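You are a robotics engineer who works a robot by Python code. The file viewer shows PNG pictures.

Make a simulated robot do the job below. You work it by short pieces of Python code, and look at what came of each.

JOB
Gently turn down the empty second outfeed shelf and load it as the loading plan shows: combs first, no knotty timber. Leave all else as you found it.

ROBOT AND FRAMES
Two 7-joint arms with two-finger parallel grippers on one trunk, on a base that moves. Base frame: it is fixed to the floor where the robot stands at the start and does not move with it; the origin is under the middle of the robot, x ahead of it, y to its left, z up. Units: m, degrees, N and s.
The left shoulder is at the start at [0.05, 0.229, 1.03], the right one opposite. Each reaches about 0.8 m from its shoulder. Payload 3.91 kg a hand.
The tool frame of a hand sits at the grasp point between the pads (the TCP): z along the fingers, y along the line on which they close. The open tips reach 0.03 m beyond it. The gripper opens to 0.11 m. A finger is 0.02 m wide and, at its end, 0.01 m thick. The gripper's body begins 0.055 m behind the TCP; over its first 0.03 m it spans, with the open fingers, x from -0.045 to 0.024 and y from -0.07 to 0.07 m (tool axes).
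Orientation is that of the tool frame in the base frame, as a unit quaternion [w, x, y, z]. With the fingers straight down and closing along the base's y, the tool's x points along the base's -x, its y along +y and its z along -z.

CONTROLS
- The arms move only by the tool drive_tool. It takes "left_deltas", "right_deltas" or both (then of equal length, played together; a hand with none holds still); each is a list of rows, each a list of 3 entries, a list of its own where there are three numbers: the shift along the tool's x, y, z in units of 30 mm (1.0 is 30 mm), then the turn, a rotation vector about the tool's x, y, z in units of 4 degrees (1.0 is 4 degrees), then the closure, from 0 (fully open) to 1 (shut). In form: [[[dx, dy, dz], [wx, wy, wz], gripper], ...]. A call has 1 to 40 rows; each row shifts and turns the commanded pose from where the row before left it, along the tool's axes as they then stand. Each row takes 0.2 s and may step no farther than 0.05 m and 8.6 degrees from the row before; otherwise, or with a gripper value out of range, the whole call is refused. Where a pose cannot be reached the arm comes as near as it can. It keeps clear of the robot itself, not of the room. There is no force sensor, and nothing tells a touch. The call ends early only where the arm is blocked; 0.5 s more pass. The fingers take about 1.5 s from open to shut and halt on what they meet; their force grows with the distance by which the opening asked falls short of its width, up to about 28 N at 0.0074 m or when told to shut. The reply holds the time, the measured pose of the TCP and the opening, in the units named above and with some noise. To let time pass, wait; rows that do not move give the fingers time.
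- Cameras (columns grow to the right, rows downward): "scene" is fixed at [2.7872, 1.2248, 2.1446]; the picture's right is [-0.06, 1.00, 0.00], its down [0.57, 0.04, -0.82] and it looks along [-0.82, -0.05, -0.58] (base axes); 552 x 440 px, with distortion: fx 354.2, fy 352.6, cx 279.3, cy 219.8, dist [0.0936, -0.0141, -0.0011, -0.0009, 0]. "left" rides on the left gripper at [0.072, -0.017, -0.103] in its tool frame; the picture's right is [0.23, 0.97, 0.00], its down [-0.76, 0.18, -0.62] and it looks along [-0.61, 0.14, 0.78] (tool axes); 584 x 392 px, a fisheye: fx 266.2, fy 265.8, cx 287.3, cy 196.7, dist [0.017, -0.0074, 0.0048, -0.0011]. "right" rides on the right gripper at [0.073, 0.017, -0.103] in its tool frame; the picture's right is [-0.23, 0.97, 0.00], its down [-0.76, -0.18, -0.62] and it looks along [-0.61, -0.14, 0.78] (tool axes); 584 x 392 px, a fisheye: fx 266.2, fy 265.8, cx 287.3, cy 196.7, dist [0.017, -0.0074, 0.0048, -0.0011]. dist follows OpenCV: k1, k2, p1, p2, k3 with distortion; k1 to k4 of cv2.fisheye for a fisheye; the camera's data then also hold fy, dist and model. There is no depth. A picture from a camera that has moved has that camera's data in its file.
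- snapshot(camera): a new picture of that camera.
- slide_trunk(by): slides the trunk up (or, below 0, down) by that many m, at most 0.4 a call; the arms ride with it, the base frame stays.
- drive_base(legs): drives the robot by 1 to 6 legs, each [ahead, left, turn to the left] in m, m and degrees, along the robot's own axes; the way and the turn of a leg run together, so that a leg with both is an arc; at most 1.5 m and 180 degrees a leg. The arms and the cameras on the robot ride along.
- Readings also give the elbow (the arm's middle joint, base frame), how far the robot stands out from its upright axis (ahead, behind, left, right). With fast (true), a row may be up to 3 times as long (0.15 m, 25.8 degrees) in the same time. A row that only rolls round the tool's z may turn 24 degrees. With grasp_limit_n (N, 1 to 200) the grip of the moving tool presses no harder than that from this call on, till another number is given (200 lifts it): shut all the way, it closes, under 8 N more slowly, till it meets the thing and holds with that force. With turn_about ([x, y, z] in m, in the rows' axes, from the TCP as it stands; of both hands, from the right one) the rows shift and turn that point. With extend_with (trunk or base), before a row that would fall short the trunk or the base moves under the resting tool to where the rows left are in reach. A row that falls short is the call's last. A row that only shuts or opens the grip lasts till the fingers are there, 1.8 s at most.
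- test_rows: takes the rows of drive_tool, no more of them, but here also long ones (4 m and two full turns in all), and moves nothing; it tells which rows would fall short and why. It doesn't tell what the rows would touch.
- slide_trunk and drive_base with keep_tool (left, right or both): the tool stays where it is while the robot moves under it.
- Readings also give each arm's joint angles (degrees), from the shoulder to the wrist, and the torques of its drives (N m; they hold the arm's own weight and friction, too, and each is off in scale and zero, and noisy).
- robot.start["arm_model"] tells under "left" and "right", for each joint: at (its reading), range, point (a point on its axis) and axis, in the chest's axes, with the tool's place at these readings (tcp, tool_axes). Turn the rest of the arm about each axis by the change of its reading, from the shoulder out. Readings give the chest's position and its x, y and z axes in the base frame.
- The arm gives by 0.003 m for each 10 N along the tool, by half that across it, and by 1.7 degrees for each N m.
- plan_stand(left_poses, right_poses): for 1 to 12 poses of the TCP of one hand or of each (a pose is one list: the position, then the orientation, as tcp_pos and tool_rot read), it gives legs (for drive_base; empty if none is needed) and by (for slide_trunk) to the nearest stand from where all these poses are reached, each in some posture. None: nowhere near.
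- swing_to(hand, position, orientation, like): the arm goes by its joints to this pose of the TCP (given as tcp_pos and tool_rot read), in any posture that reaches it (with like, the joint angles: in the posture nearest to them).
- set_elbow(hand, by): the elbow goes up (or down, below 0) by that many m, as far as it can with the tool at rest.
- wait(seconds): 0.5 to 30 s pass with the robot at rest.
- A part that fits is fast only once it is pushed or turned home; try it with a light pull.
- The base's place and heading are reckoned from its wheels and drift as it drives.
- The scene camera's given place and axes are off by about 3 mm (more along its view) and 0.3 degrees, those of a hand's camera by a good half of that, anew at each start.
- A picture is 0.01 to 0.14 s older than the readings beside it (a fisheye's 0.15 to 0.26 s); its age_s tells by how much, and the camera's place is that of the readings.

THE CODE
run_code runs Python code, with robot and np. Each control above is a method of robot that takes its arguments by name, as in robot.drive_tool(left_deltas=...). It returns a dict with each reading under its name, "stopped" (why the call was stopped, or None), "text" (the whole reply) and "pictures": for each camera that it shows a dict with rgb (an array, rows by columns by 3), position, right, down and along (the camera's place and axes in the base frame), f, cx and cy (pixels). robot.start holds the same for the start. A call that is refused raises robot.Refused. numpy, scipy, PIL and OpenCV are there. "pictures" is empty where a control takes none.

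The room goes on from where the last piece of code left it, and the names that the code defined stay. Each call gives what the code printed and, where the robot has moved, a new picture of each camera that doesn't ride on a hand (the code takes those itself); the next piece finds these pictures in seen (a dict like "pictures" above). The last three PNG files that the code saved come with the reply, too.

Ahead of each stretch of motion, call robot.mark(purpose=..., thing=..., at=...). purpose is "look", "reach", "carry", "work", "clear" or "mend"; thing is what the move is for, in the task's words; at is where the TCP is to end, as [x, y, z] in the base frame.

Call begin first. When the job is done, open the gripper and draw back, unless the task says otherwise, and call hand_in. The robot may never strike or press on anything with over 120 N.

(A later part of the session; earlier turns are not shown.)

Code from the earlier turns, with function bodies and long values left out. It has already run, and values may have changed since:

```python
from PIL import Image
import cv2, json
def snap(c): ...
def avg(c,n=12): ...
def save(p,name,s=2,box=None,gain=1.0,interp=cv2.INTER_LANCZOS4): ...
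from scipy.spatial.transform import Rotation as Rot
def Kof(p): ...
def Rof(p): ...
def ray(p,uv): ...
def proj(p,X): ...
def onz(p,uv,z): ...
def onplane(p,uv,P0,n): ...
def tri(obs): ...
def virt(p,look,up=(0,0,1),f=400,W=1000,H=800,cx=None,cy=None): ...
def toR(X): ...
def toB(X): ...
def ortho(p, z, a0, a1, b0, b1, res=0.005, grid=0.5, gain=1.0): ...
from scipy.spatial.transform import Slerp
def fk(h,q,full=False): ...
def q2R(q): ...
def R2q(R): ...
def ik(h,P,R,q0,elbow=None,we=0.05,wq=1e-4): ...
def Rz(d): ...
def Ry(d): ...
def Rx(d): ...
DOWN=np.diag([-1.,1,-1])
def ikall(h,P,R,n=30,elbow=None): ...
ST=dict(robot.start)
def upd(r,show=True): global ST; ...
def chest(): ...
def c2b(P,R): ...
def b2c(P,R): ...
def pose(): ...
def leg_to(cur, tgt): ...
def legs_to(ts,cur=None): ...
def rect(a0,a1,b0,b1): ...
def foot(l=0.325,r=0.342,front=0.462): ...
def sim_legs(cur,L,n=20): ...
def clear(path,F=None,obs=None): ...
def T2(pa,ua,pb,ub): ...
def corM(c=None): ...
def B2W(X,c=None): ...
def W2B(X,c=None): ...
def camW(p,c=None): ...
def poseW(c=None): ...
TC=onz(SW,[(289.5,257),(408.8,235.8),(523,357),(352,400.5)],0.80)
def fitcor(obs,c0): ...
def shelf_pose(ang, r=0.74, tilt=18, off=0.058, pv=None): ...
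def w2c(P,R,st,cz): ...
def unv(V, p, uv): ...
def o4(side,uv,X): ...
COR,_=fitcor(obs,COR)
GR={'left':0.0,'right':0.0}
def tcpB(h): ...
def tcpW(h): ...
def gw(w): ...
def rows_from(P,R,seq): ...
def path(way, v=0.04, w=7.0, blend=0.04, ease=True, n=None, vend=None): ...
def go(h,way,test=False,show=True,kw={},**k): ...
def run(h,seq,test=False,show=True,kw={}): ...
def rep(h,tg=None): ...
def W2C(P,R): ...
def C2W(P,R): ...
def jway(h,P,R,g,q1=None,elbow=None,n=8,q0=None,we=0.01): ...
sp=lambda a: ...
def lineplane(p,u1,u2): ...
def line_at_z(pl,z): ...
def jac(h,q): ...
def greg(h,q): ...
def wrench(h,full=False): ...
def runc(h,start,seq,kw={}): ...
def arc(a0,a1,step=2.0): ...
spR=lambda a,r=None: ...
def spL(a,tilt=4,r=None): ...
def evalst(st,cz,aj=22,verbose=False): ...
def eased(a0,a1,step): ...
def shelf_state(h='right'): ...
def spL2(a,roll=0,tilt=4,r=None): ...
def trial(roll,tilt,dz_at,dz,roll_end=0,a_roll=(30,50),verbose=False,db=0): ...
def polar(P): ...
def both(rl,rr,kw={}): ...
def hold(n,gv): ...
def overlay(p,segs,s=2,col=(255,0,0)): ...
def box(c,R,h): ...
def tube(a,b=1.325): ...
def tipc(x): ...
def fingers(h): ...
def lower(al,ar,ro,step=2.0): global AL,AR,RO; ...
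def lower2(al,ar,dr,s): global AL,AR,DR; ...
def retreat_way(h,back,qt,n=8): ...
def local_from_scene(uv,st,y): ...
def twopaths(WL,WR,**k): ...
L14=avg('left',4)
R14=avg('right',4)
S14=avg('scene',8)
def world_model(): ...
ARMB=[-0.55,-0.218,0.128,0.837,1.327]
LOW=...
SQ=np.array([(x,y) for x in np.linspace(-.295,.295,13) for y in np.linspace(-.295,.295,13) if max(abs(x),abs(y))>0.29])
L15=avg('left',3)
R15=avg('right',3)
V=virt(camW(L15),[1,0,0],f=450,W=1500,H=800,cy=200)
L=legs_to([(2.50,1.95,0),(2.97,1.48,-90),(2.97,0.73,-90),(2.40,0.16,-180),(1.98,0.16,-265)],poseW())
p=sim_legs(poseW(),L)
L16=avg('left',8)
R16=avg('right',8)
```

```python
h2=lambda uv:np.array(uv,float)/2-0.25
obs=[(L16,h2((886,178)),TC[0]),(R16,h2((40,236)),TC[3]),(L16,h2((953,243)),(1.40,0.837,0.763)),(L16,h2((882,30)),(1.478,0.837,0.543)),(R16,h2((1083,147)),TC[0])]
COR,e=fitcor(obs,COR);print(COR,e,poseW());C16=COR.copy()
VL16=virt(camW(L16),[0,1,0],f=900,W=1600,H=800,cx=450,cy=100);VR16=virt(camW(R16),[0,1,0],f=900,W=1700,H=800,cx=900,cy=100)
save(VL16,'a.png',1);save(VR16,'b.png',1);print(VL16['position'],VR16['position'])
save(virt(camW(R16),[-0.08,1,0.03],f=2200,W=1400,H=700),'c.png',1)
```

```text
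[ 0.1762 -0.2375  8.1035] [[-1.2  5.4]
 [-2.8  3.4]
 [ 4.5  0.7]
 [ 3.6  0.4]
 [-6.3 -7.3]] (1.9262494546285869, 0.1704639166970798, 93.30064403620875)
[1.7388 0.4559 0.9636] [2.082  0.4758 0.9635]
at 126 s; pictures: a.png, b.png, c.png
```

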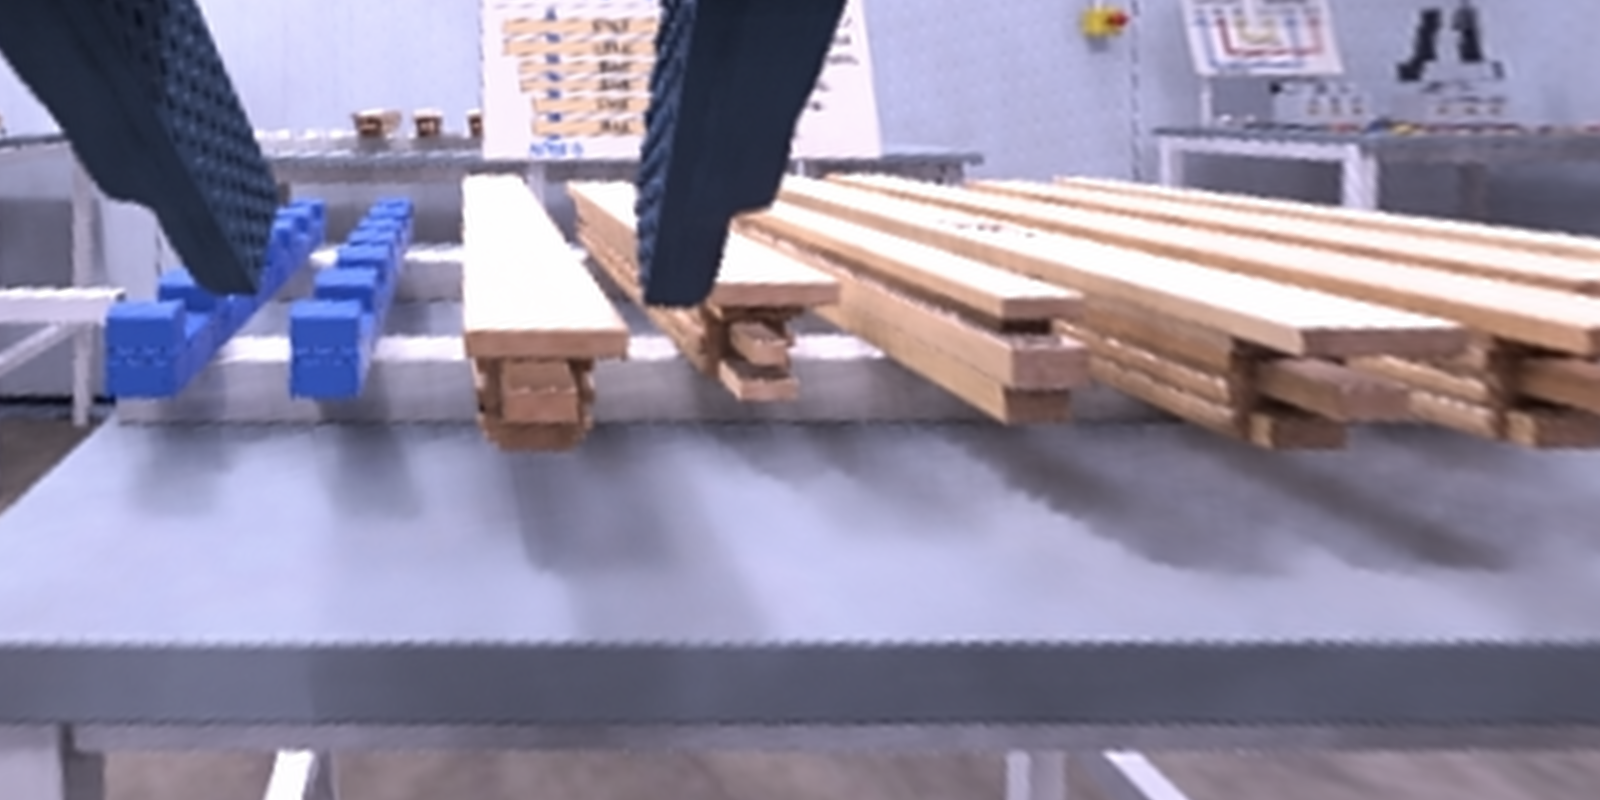

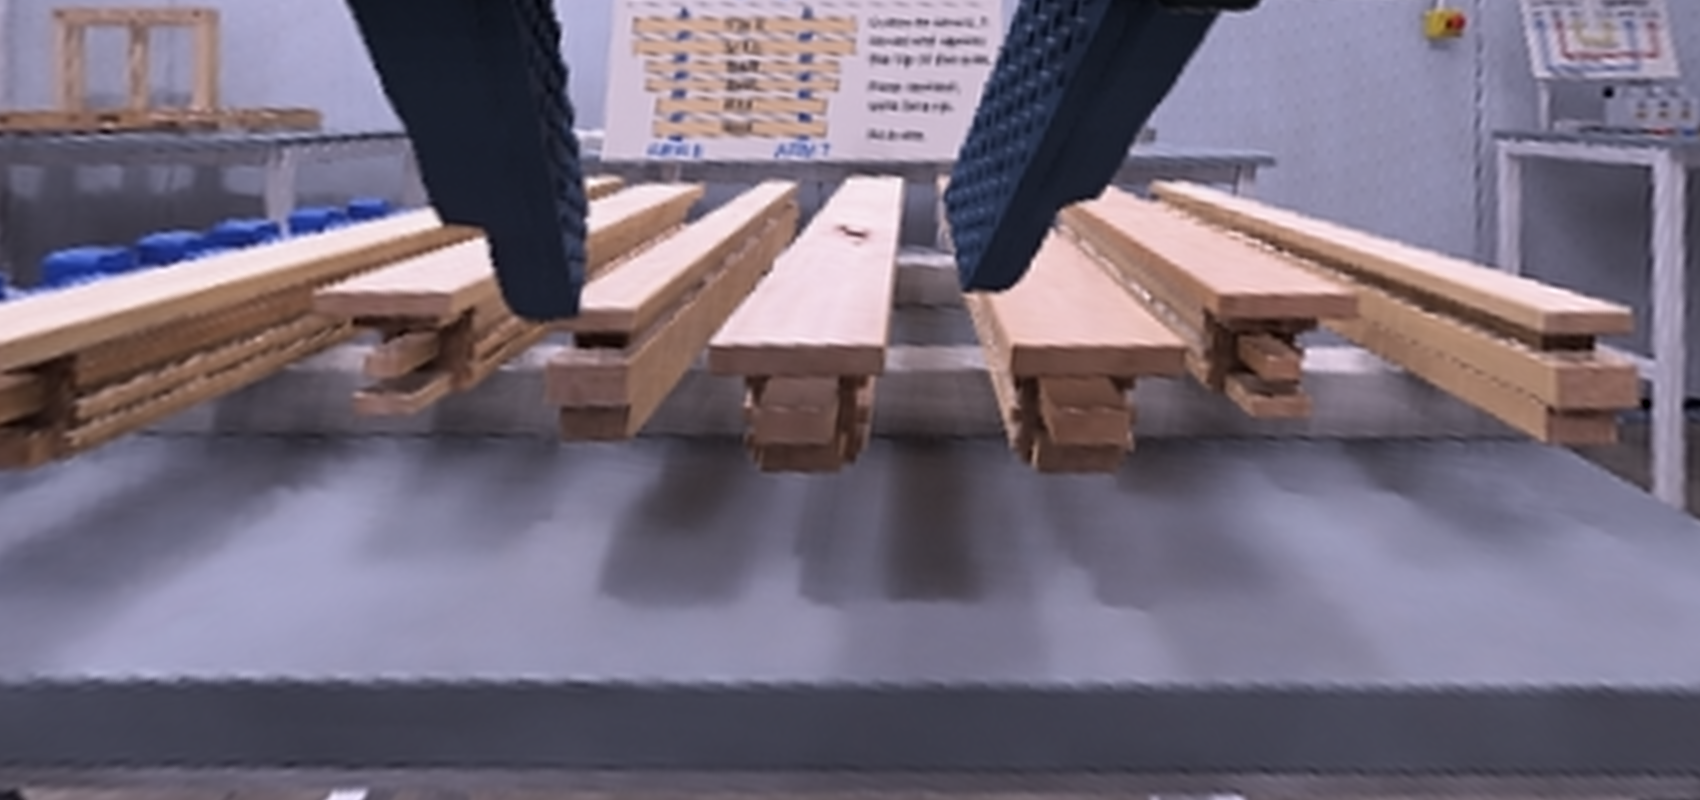

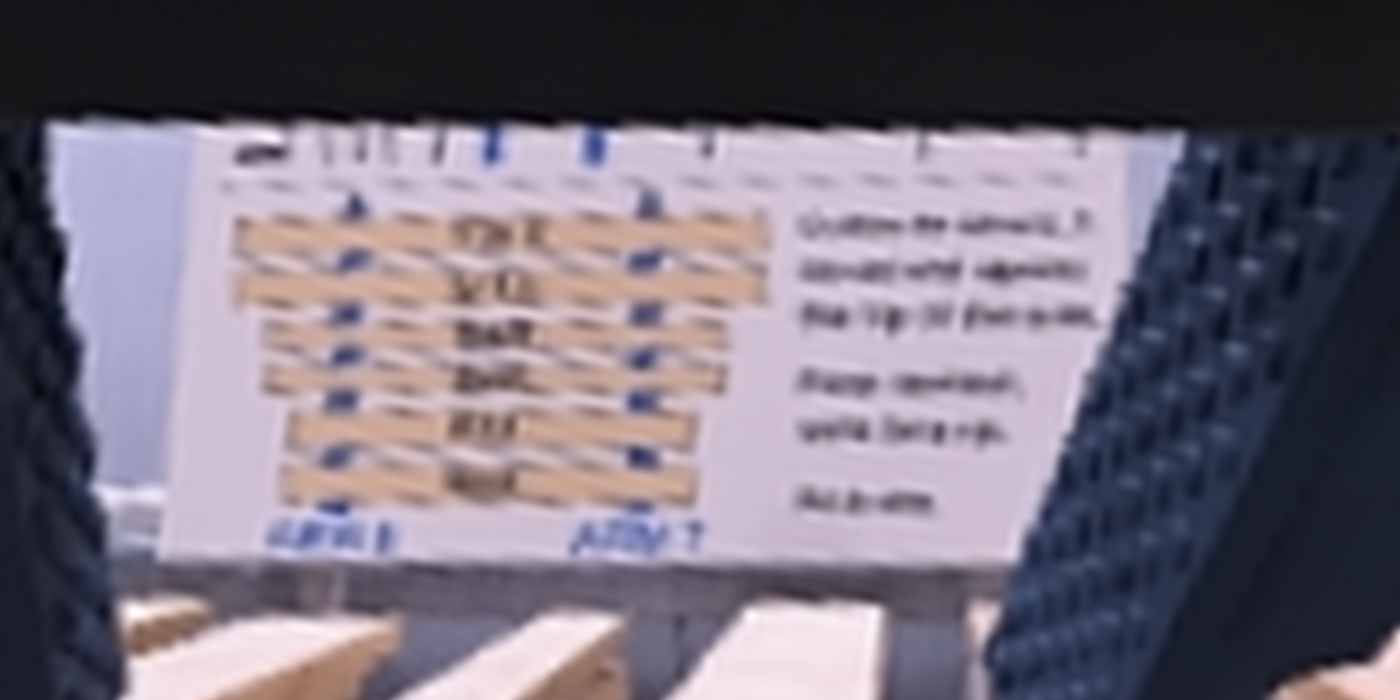

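```python
def T3(ul,ur): return tri([(VL16,np.array(ul,float)),(VR16,np.array(ur,float))])
for nm,ul,ur in[('knot -a',(1303,328),(711,347)),('knot +a',(1465,327),(883,347)),('bar1 +a',(1082,297),(636,311)),('rail1 -a',(720,285),(316,295)),('rail1 +a',(838,284),(452,296)),('stC -a',(1590,328),(1013,347)),
 ('knot flange low',(1303,354),(711,375)),('knot bottom -a',(1272,447),(762,470)),('knot bottom +a',(1347,447),(843,470)),('bar bottom',(1068,421),(628,438)),('rail bottom',(797,400),(412,413)),('rail1 far +a',(632,183),(703,184)),('stA far +a',(521,176),(621,177)),('bar2 far -a',(1055,179),(1152,182))]:
    print(nm,*T3(ul,ur))
print('edge L',onz(VL16,[(300,642),(1400,642)],0.8),'R',onz(VR16,[(200,682),(1500,686)],0.8))
print('sticker foot L',onz(VL16,[(120,422),(900,423)],0.8),'R',onz(VR16,[(300,433),(1400,437)],0.8))
```

```text
knot -a [2.0233 0.7558 0.8871] [array([0.4, 1.4]), array([ 0.1, -1.5])]
knot +a [2.0768 0.7553 0.8874] [array([0.6, 1.9]), array([-0. , -2.1])]
bar1 +a [1.9851 0.8064 0.8864] [array([0.2, 1.1]), array([ 0.1, -1.2])]
rail1 -a [1.8514 0.8312 0.8865] [array([-0. , -0.1]), array([-0. ,  0.1])]
rail1 +a [1.9028 0.836  0.8855] [array([0.1, 1. ]), array([ 0.1, -1. ])]
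stC -a [2.117  0.7543 0.8875] [array([0.5, 1.4]), array([-0.1, -1.5])]
knot flange low [2.0233 0.7558 0.8785] [array([0.4, 1.5]), array([ 0.1, -1.6])]
knot bottom -a [2.0353 0.7805 0.8384] [array([0.1, 0.3]), array([ 0. , -0.3])]
knot bottom +a [2.0627 0.7808 0.8382] [array([0.1, 0.3]), array([ 0. , -0.3])]
bar bottom [1.9813 0.8091 0.838 ] [array([-0.2, -0.9]), array([-0.1,  1. ])]
rail bottom [1.8859 0.8374 0.8371] [array([-0.2, -1.6]), array([-0.3,  1.7])]
rail1 far +a [1.9057 1.2812 0.8879] [array([-0. , -0.5]), array([-0. ,  0.5])]
stA far +a [1.8097 1.3543 0.888 ] [array([-0. , -0.3]), array([-0. ,  0.3])]
bar2 far -a [2.3174 1.3164 0.8875] [array([0. , 0.6]), array([-0. , -0.6])]
edge L [[1.6936 0.7275 0.8   ]
 [2.0256 0.7275 0.8   ]] R [[1.8854 0.7287 0.8   ]
 [2.2494 0.7269 0.8   ]]
sticker foot L [[1.5712 0.9131 0.8   ]
 [1.9668 0.9117 0.8   ]] R [[1.7874 0.9177 0.8   ]
 [2.3246 0.9125 0.8   ]]
at 126 s; pictures: none, as the robot has not moved
```

```python
def toolR(yaw,tilt):
    # yaw: world direction of the tool's -x (where the camera looks); tilt: fingers lean that way
    return Rz(yaw)@Ry(-tilt)@DOWN
print(toolR(90,20))
robot.mark(purpose='reach',thing='comb',at=W2B([1.609,1.05,0.875]).tolist())
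upd(robot.drive_base(legs=legs_to([(1.94,0.41,92)],poseW())),False);print(ST['stopped'],poseW())
Rc=toolR(90,20);Ph=np.array([1.609,1.05,0.875])-0.11*Rc[:,2]
print(tcpW('left')[0],Ph)
r=go('left',[(Ph,Rc,gw(0.052))],test=True)
if 'every row' in r['text']:
    go('left',[(Ph,Rc,gw(0.052))])
    L17=avg('left',6);R17=avg('right',6)
    save(L17,'a.png',2)
    def orthoW(p,z,a0,a1,b0,b1,res=0.001,grid=0.05,gain=1.0):
        A=np.arange(a1,a0,-res);B=np.arange(b1,b0,-res);BB,AA=np.meshgrid(B,A)
        X=np.c_[AA.ravel(),BB.ravel(),np.full(AA.size,z)]
        uv=proj(p,X).reshape(len(A),len(B),2).astype(np.float32)
        im=cv2.remap(np.asarray(p['rgb']).astype(np.float32),uv[...,0],uv[...,1],cv2.INTER_LANCZOS4)
        im=np.ascontiguousarray(np.clip(im*gain,0,255).astype(np.uint8))
        if grid:
            ov=im.copy()
            for a in np.arange(np.ceil(a0/grid)*grid,a1,grid):
                v=int(round((a1-a)/res));cv2.line(ov,(0,v),(len(B),v),(0,255,0),1)
                for m in(im,ov):cv2.putText(m,'%.2f'%a,(2,v-2),0,0.45,(255,0,0),1)
            for b in np.arange(np.ceil(b0/grid)*grid,b1,grid):
                u=int(round((b1-b)/res));cv2.line(ov,(u,0),(u,len(A)),(0,255,0),1)
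                for m in(im,ov):cv2.putText(m,'%.2f'%b,(u+2,12),0,0.45,(255,0,0),1)
            im=cv2.addWeighted(im,0.7,ov,0.3,0)
        return im
    Image.fromarray(orthoW(camW(L17),0.8765,1.5,1.95,0.85,1.45,0.0004)).save('b.png')
```

```text
[[-0.     -1.      0.    ]
 [-0.9397  0.      0.342 ]
 [-0.342   0.     -0.9397]]
None (1.9408654084760688, 0.40868779017144075, 91.76185481717357)
[1.7598 0.8251 0.956 ] [1.609  1.0124 0.9784]
9 rows: every row is in reach
t 131.2 stop None left [1.6117 1.0136 0.9793] w 0.0518 err mm [2.7 1.2 0.9] deg 0.29 
   q [ 46.5  16.9  -6.9  74.   19.1 -99.3   0.3] tau [15.13  1.76  2.37  5.84 -0.07  0.43  0.  ] elb [1.6196 0.679  1.0306] cz 1.2189
at 131 s; pictures: scene, a.png, b.png
```

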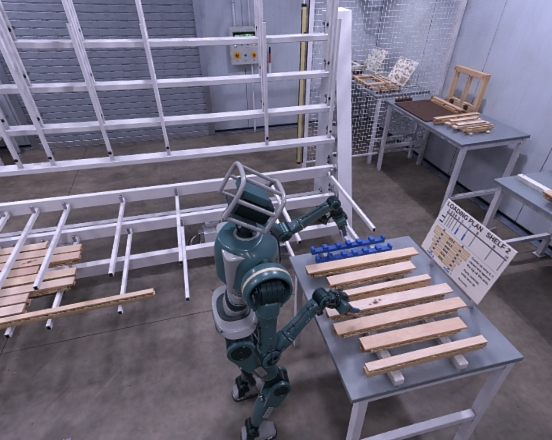

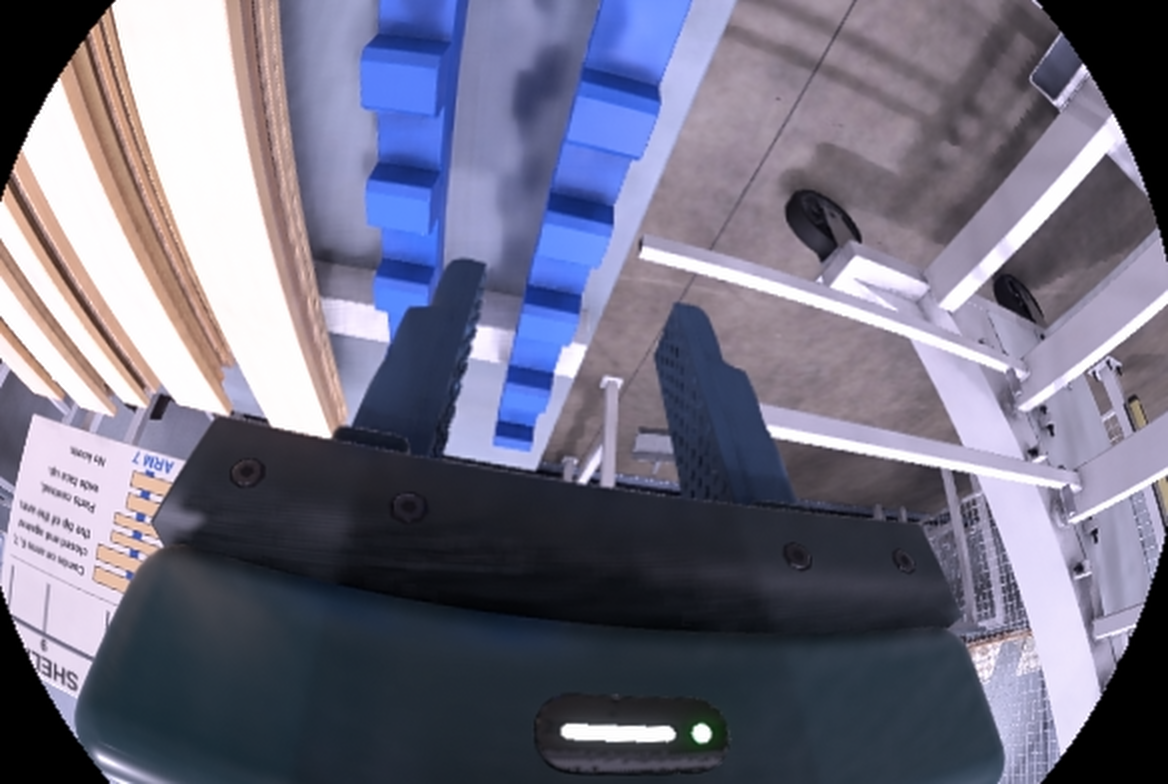

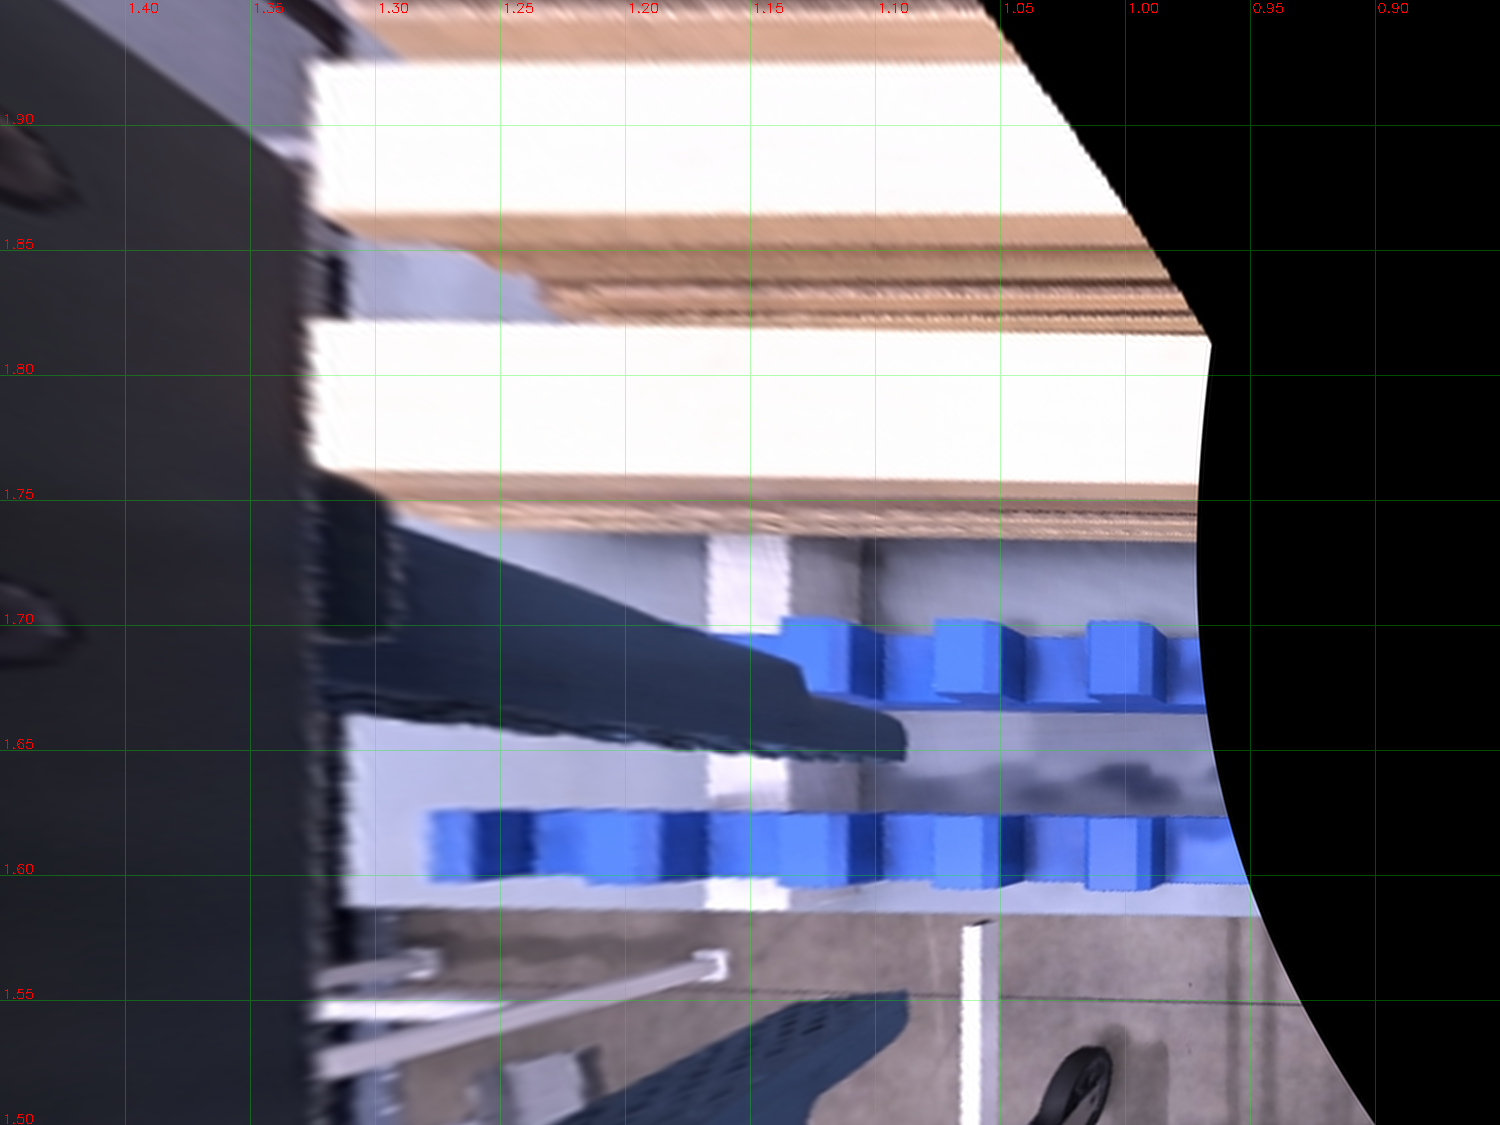

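```python
Rc=toolR(89.55,20);Pc=np.array([1.610,1.054,0.875])
robot.mark(purpose='reach',thing='comb',at=W2B(Pc).tolist())
go('left',[(Pc,Rc,gw(0.05))],v=0.03)
L18=avg('left',3)
def grip(h,gv,**kw):
    r=upd(robot.drive_tool(**{h+'_deltas':hold(1,gv)},**kw),False);GR[h]=gv;rep(h);return r
Image.fromarray(orthoW(camW(L18),0.8765,1.5,1.8,0.95,1.35,0.0003)).save('b.png');save(L18,'a.png',2)
```

```text
t 132.8 stop None left [1.6094 1.0534 0.8755] w 0.0508 err mm [-0.6 -0.6  0.5] deg 0.34 
   q [ 48.8  13.5  -9.1  49.5  17.1 -77.5  -4.2] tau [16.11  1.4   1.59  6.5  -0.13  0.43  0.04] elb [1.6333 0.6916 1.0358] cz 1.2189
at 133 s; pictures: scene, b.png, a.png
```

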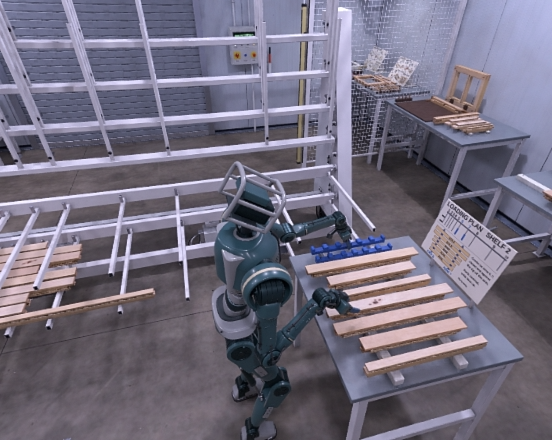

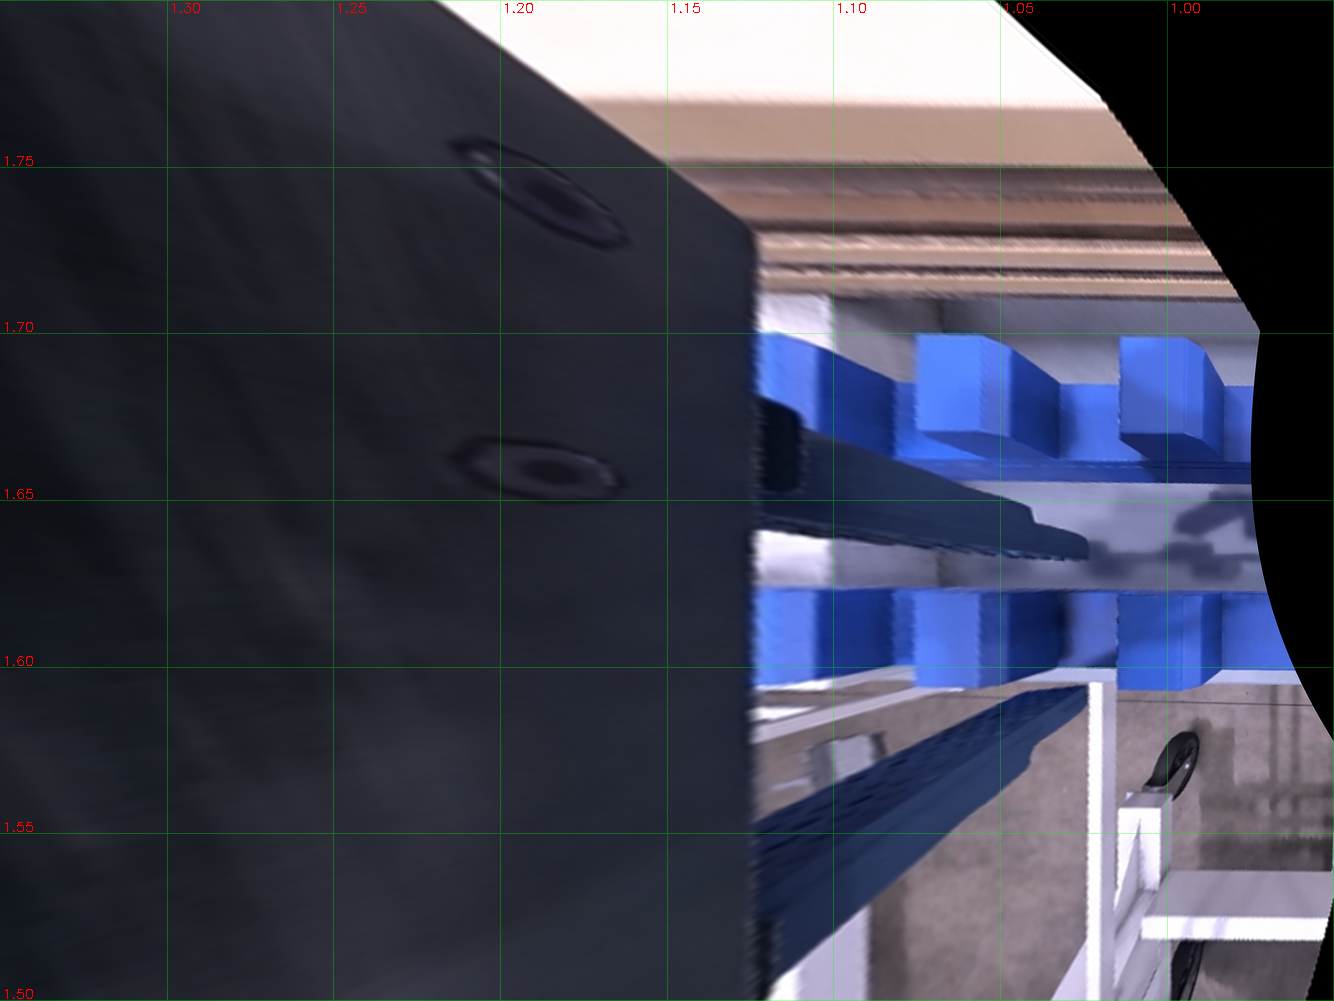

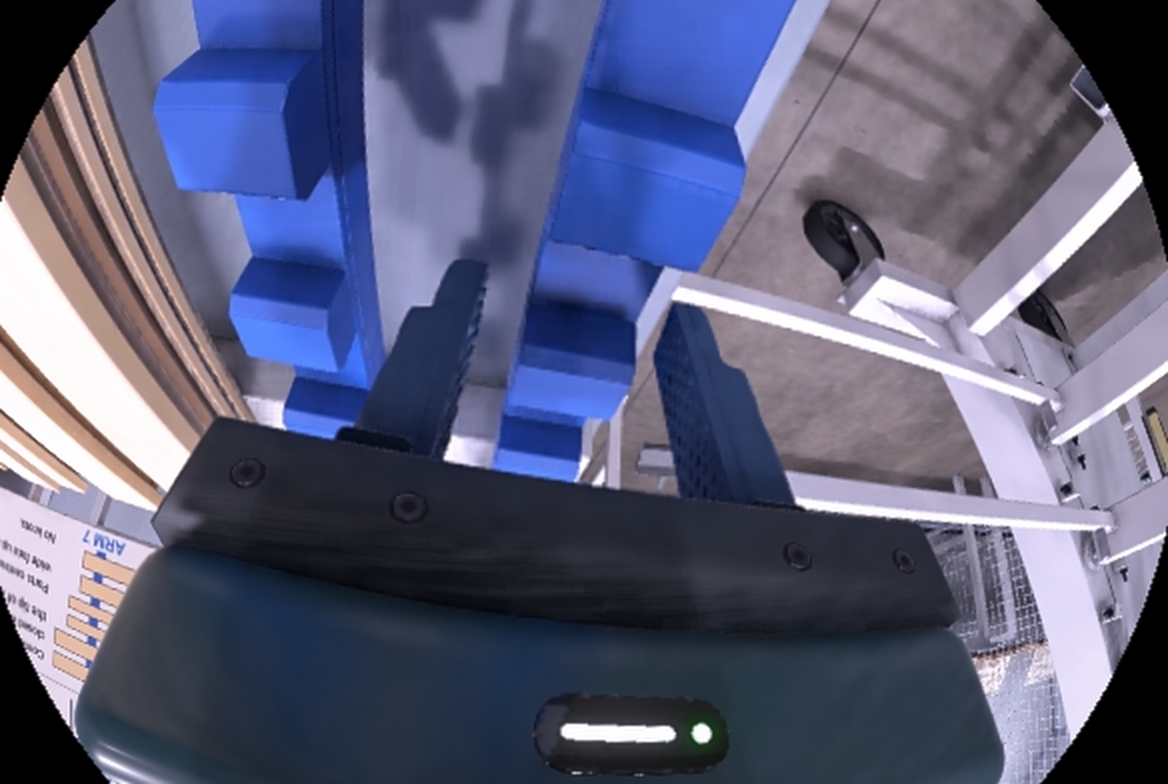

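```python
grip('left',1.0)
GP=tcpW('left')
robot.mark(purpose='carry',thing='comb',at=W2B([1.19,-0.595,0.80]).tolist())
go('left',[(Pc+[0,-0.005,0.05],Rc,1.0),(Pc+[0,-0.05,0.11],Rc,1.0)],v=0.03)
L19=avg('left',3);save(L19,'a.png',2)
S19=avg('scene',4);save(S19,'b.png',7,(270,190,430,310))
```

```text
t 133.5 stop None left [1.6079 1.0531 0.8756] w 0.03  
   q [ 48.8  13.5  -9.1  49.4  17.2 -77.4  -4.3] tau [16.13  1.74  1.66  6.51 -0.04  0.46  0.01] elb [1.6333 0.6916 1.0358] cz 1.2189
t 135.3 stop None left [1.6107 1.0046 0.984 ] w 0.03 err mm [ 0.7  0.6 -1. ] deg 0.26 
   q [  45.1   17.5   -6.6   77.4   19.5 -101.1    0.4] tau [16.74  2.83  2.68  6.23 -0.01  0.46 -0.03] elb [1.6106 0.6736 1.0251] cz 1.2189
at 135 s; pictures: scene, a.png, b.png
```

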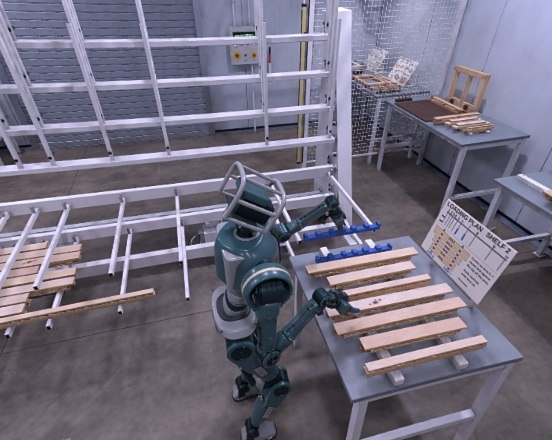

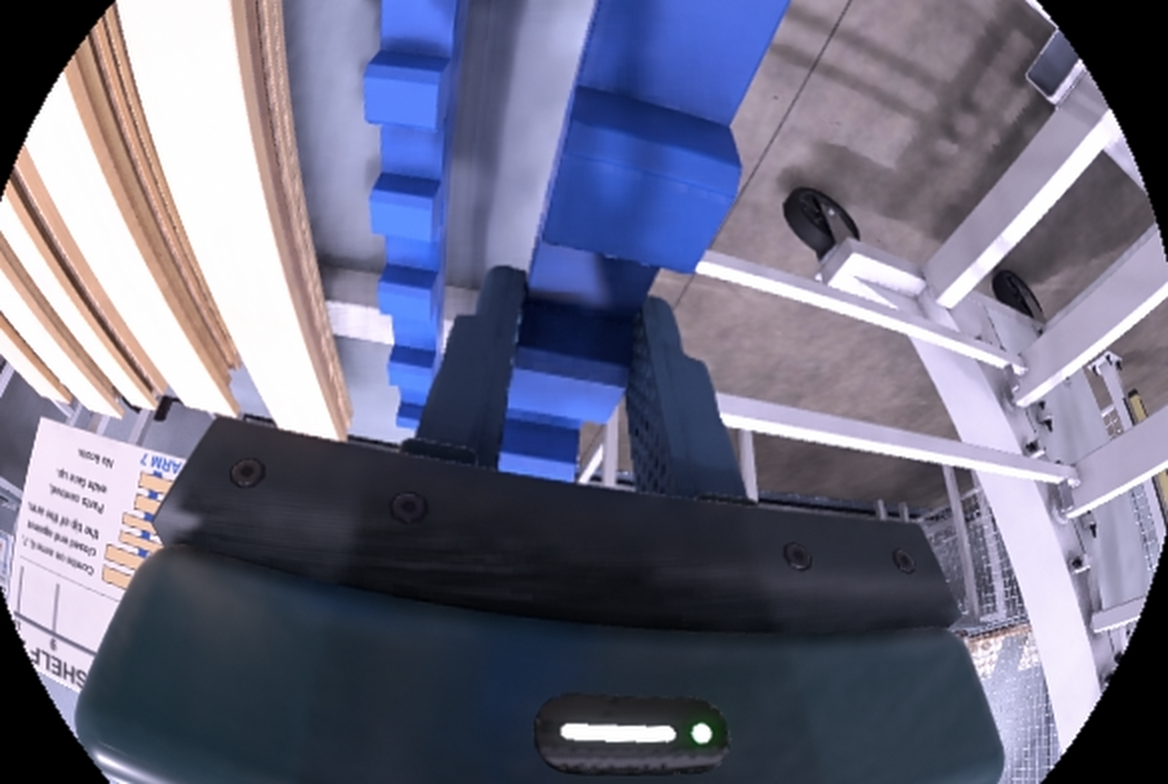

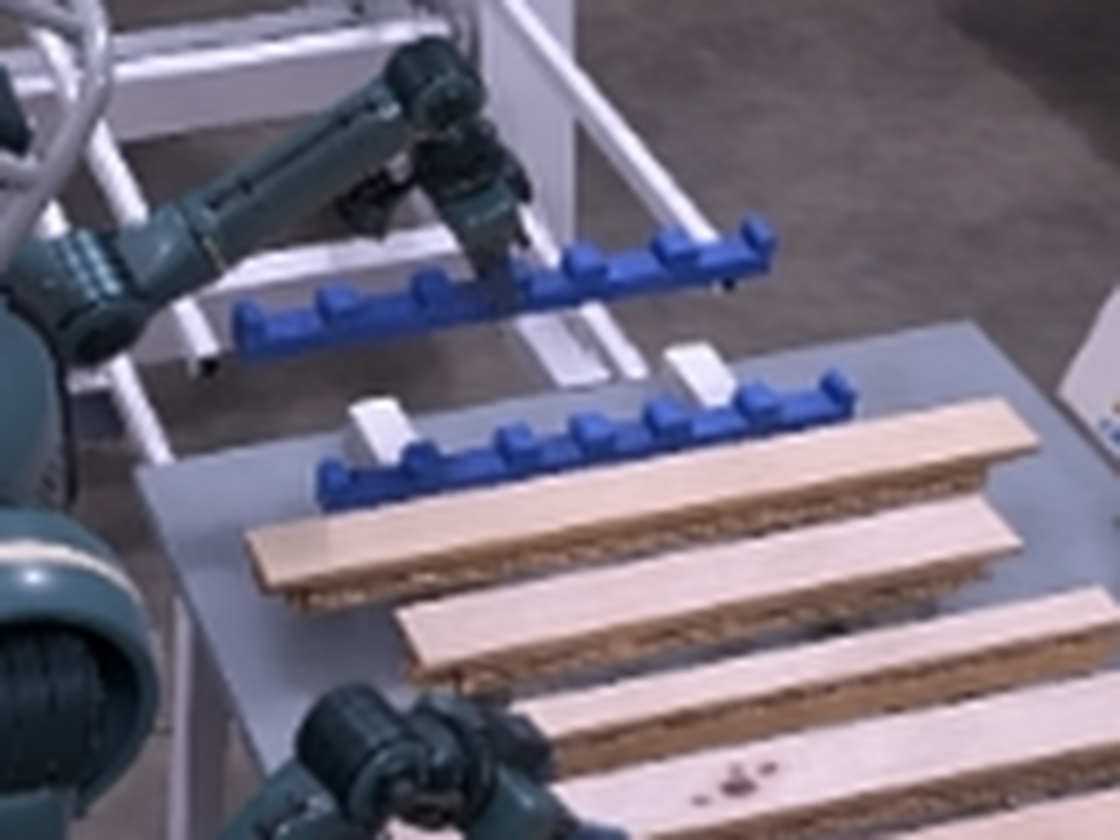

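```python
L=legs_to([(1.78,-0.10,135)],poseW());p=sim_legs(poseW(),L);print(np.round(L,3),clear(p,SQ,LOW))
upd(robot.drive_base(legs=L),False);print(ST['stopped'],poseW());rep('left')
Rk6=toolR(180,20)
def arcway(h,P1,R1,g,n=6,dz=0):
    # swing round the shoulder's upright axis
    P0,R0=tcpW(h);sh=C2W(np.array([0.05,0.229 if h=='left' else -0.229,0]),np.eye(3))[0]
    d0,d1=P0-sh,np.array(P1)-sh;a0,a1=np.arctan2(d0[1],d0[0]),np.arctan2(d1[1],d1[0]);da=(a1-a0+np.pi)%(2*np.pi)-np.pi
    r0,r1=np.hypot(*d0[:2]),np.hypot(*d1[:2]);sl=Slerp([0,1],Rot.from_matrix([R0,R1]));W=[]
    for s in np.linspace(0,1,n+1)[1:]:
        a=a0+da*s;r=r0+(r1-r0)*s
        W.append((np.array([sh[0]+r*np.cos(a),sh[1]+r*np.sin(a),P0[2]+(P1[2]-P0[2])*s+dz*np.sin(np.pi*s)]),sl(s).as_matrix(),GR[h]+(g-GR[h])*s))
    return W
WAY=arcway('left',[1.20,-0.43,0.93],Rk6,1.0)
r=go('left',WAY,test=True)
if 'every row' in r['text'] and ST['stopped'] is None:
    go('left',WAY)
    L20=avg('left',6);save(L20,'a.png',2)
    Image.fromarray(orthoW(camW(L20),0.775,0.5,1.5,-0.95,0.25,0.0008,0.1)).save('b.png')
```

```text
[[-0.413  0.358 43.245]] {'col': 1.081, 'outr': 0.914, 't3a': 1.729, 't3b': 1.753, 'l1': 0.725, 'l2': 0.714, 'l3': 0.107, 'l4': 0.045, 'rail': 0.07}
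None (1.780219555685538, -0.09683907358676067, 135.46677553462044)
t 139.1 stop None left [1.1274 0.1057 0.9855] w 0.03  
   q [  45.    17.6   -6.4   77.6   19.8 -100.8   -0.1] tau [17.    2.72  2.47  5.99 -0.09  0.57  0.  ] elb [ 1.3587 -0.1356  1.0244] cz 1.2194
17 rows: every row is in reach
t 143.6 stop None left [ 1.2004 -0.4289  0.9303] w 0.03 err mm [0.4 1.1 0.3] deg 0.17 
   q [ -15.    26.4   69.5  107.3   31.4 -103.9   -7.7] tau [ 0.85 10.75  3.24  5.62 -0.09  0.5   0.02] elb [ 1.518  -0.378   0.9572] cz 1.219
at 144 s; pictures: scene, a.png, b.png
```

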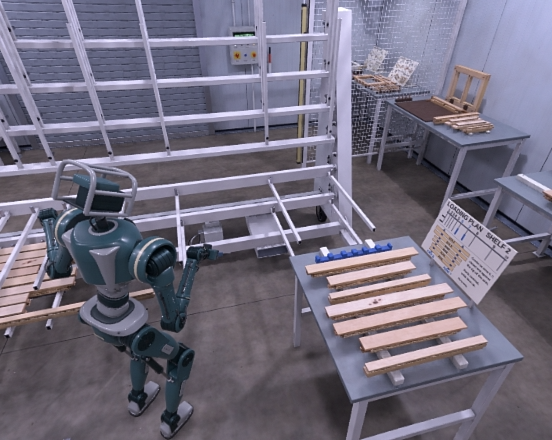

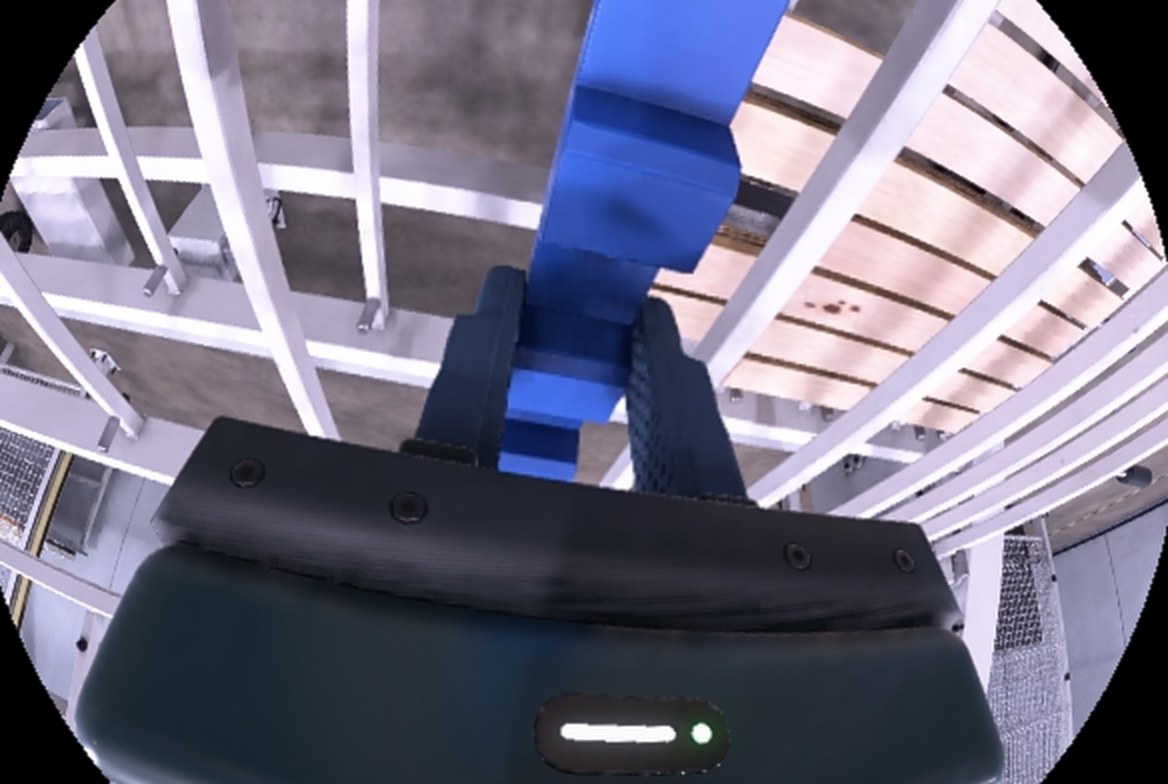

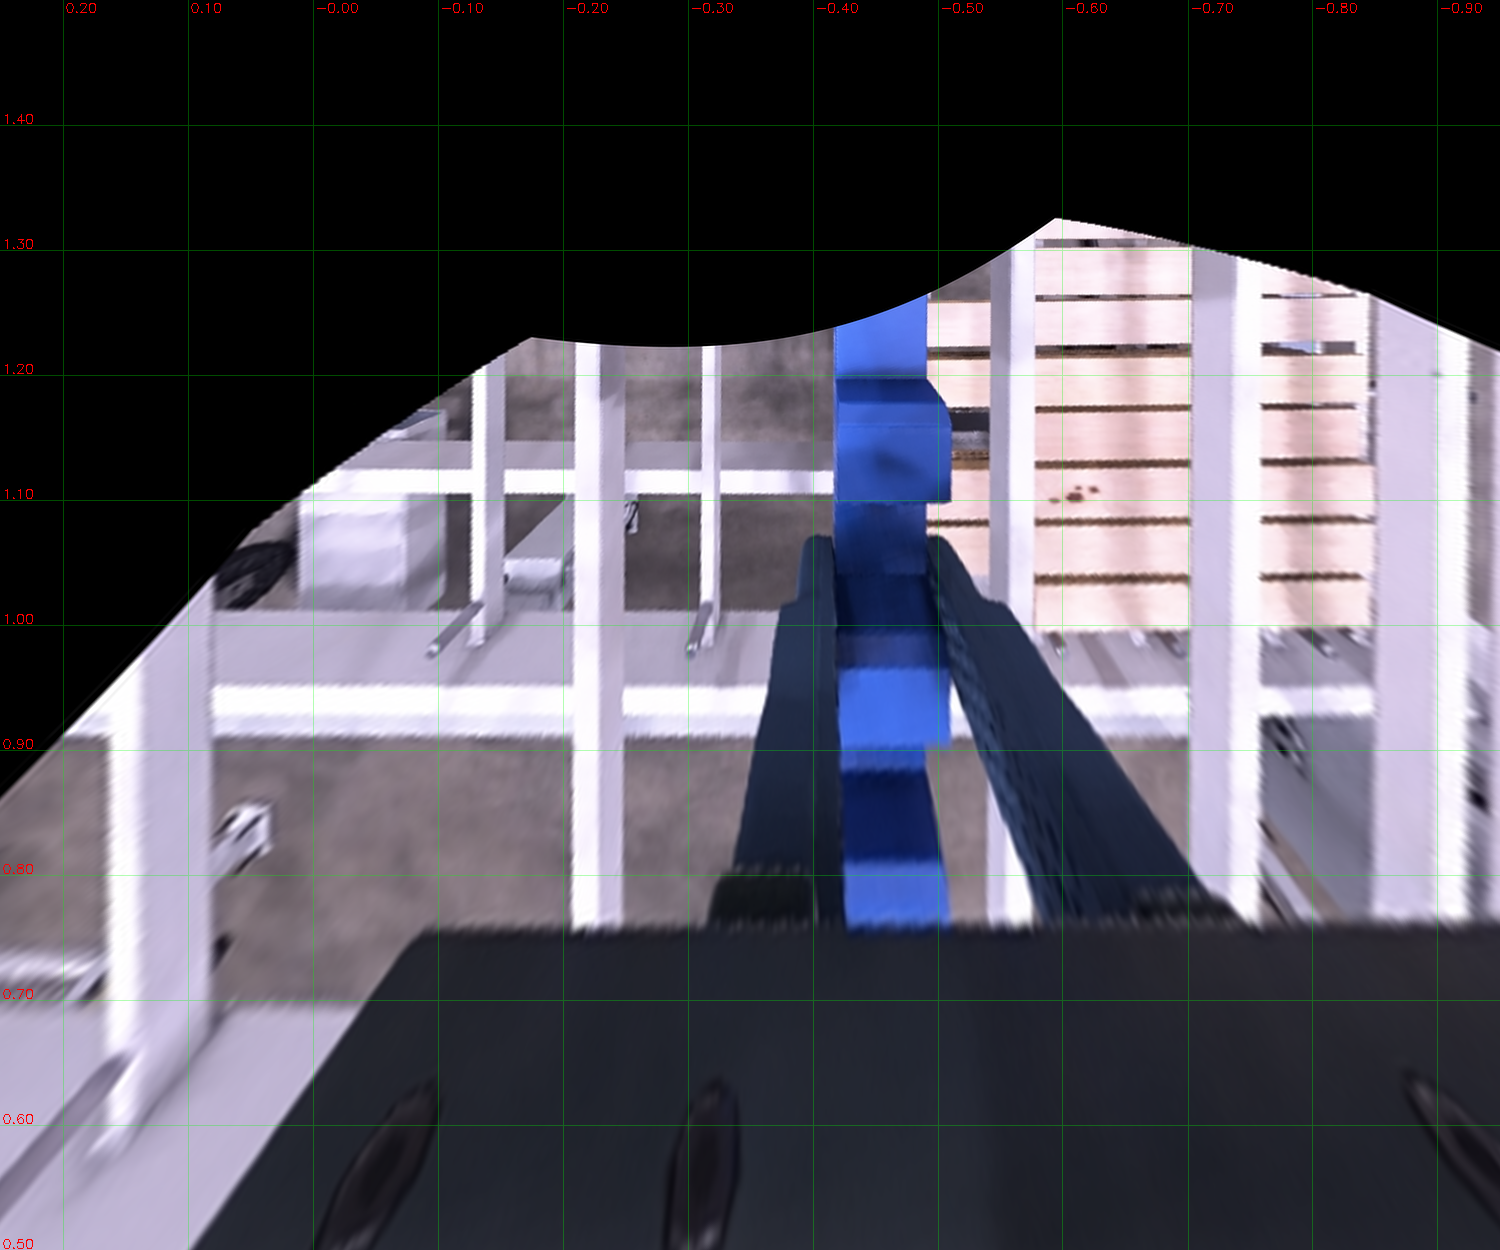

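```python
C14=np.array([0.1137,-0.0252,3.5204])
V14L=virt(camW(L14,C14),[0,-1,0],f=700,W=1400,H=800,cx=400,cy=50);V14R=virt(camW(R14,C14),[0,-1,0],f=700,W=1400,H=800,cx=700,cy=50)
save(V14L,'a.png',1,gain=0.9);save(V14R,'b.png',1,gain=0.9);print(V14L['position'],V14R['position'],camW(L20)['position'])
```

```text
[1.3459 1.6069 0.964 ] [1.021  1.4925 0.9625] [ 1.3038 -0.4127  1.0015]
at 144 s; pictures: a.png, b.png
```

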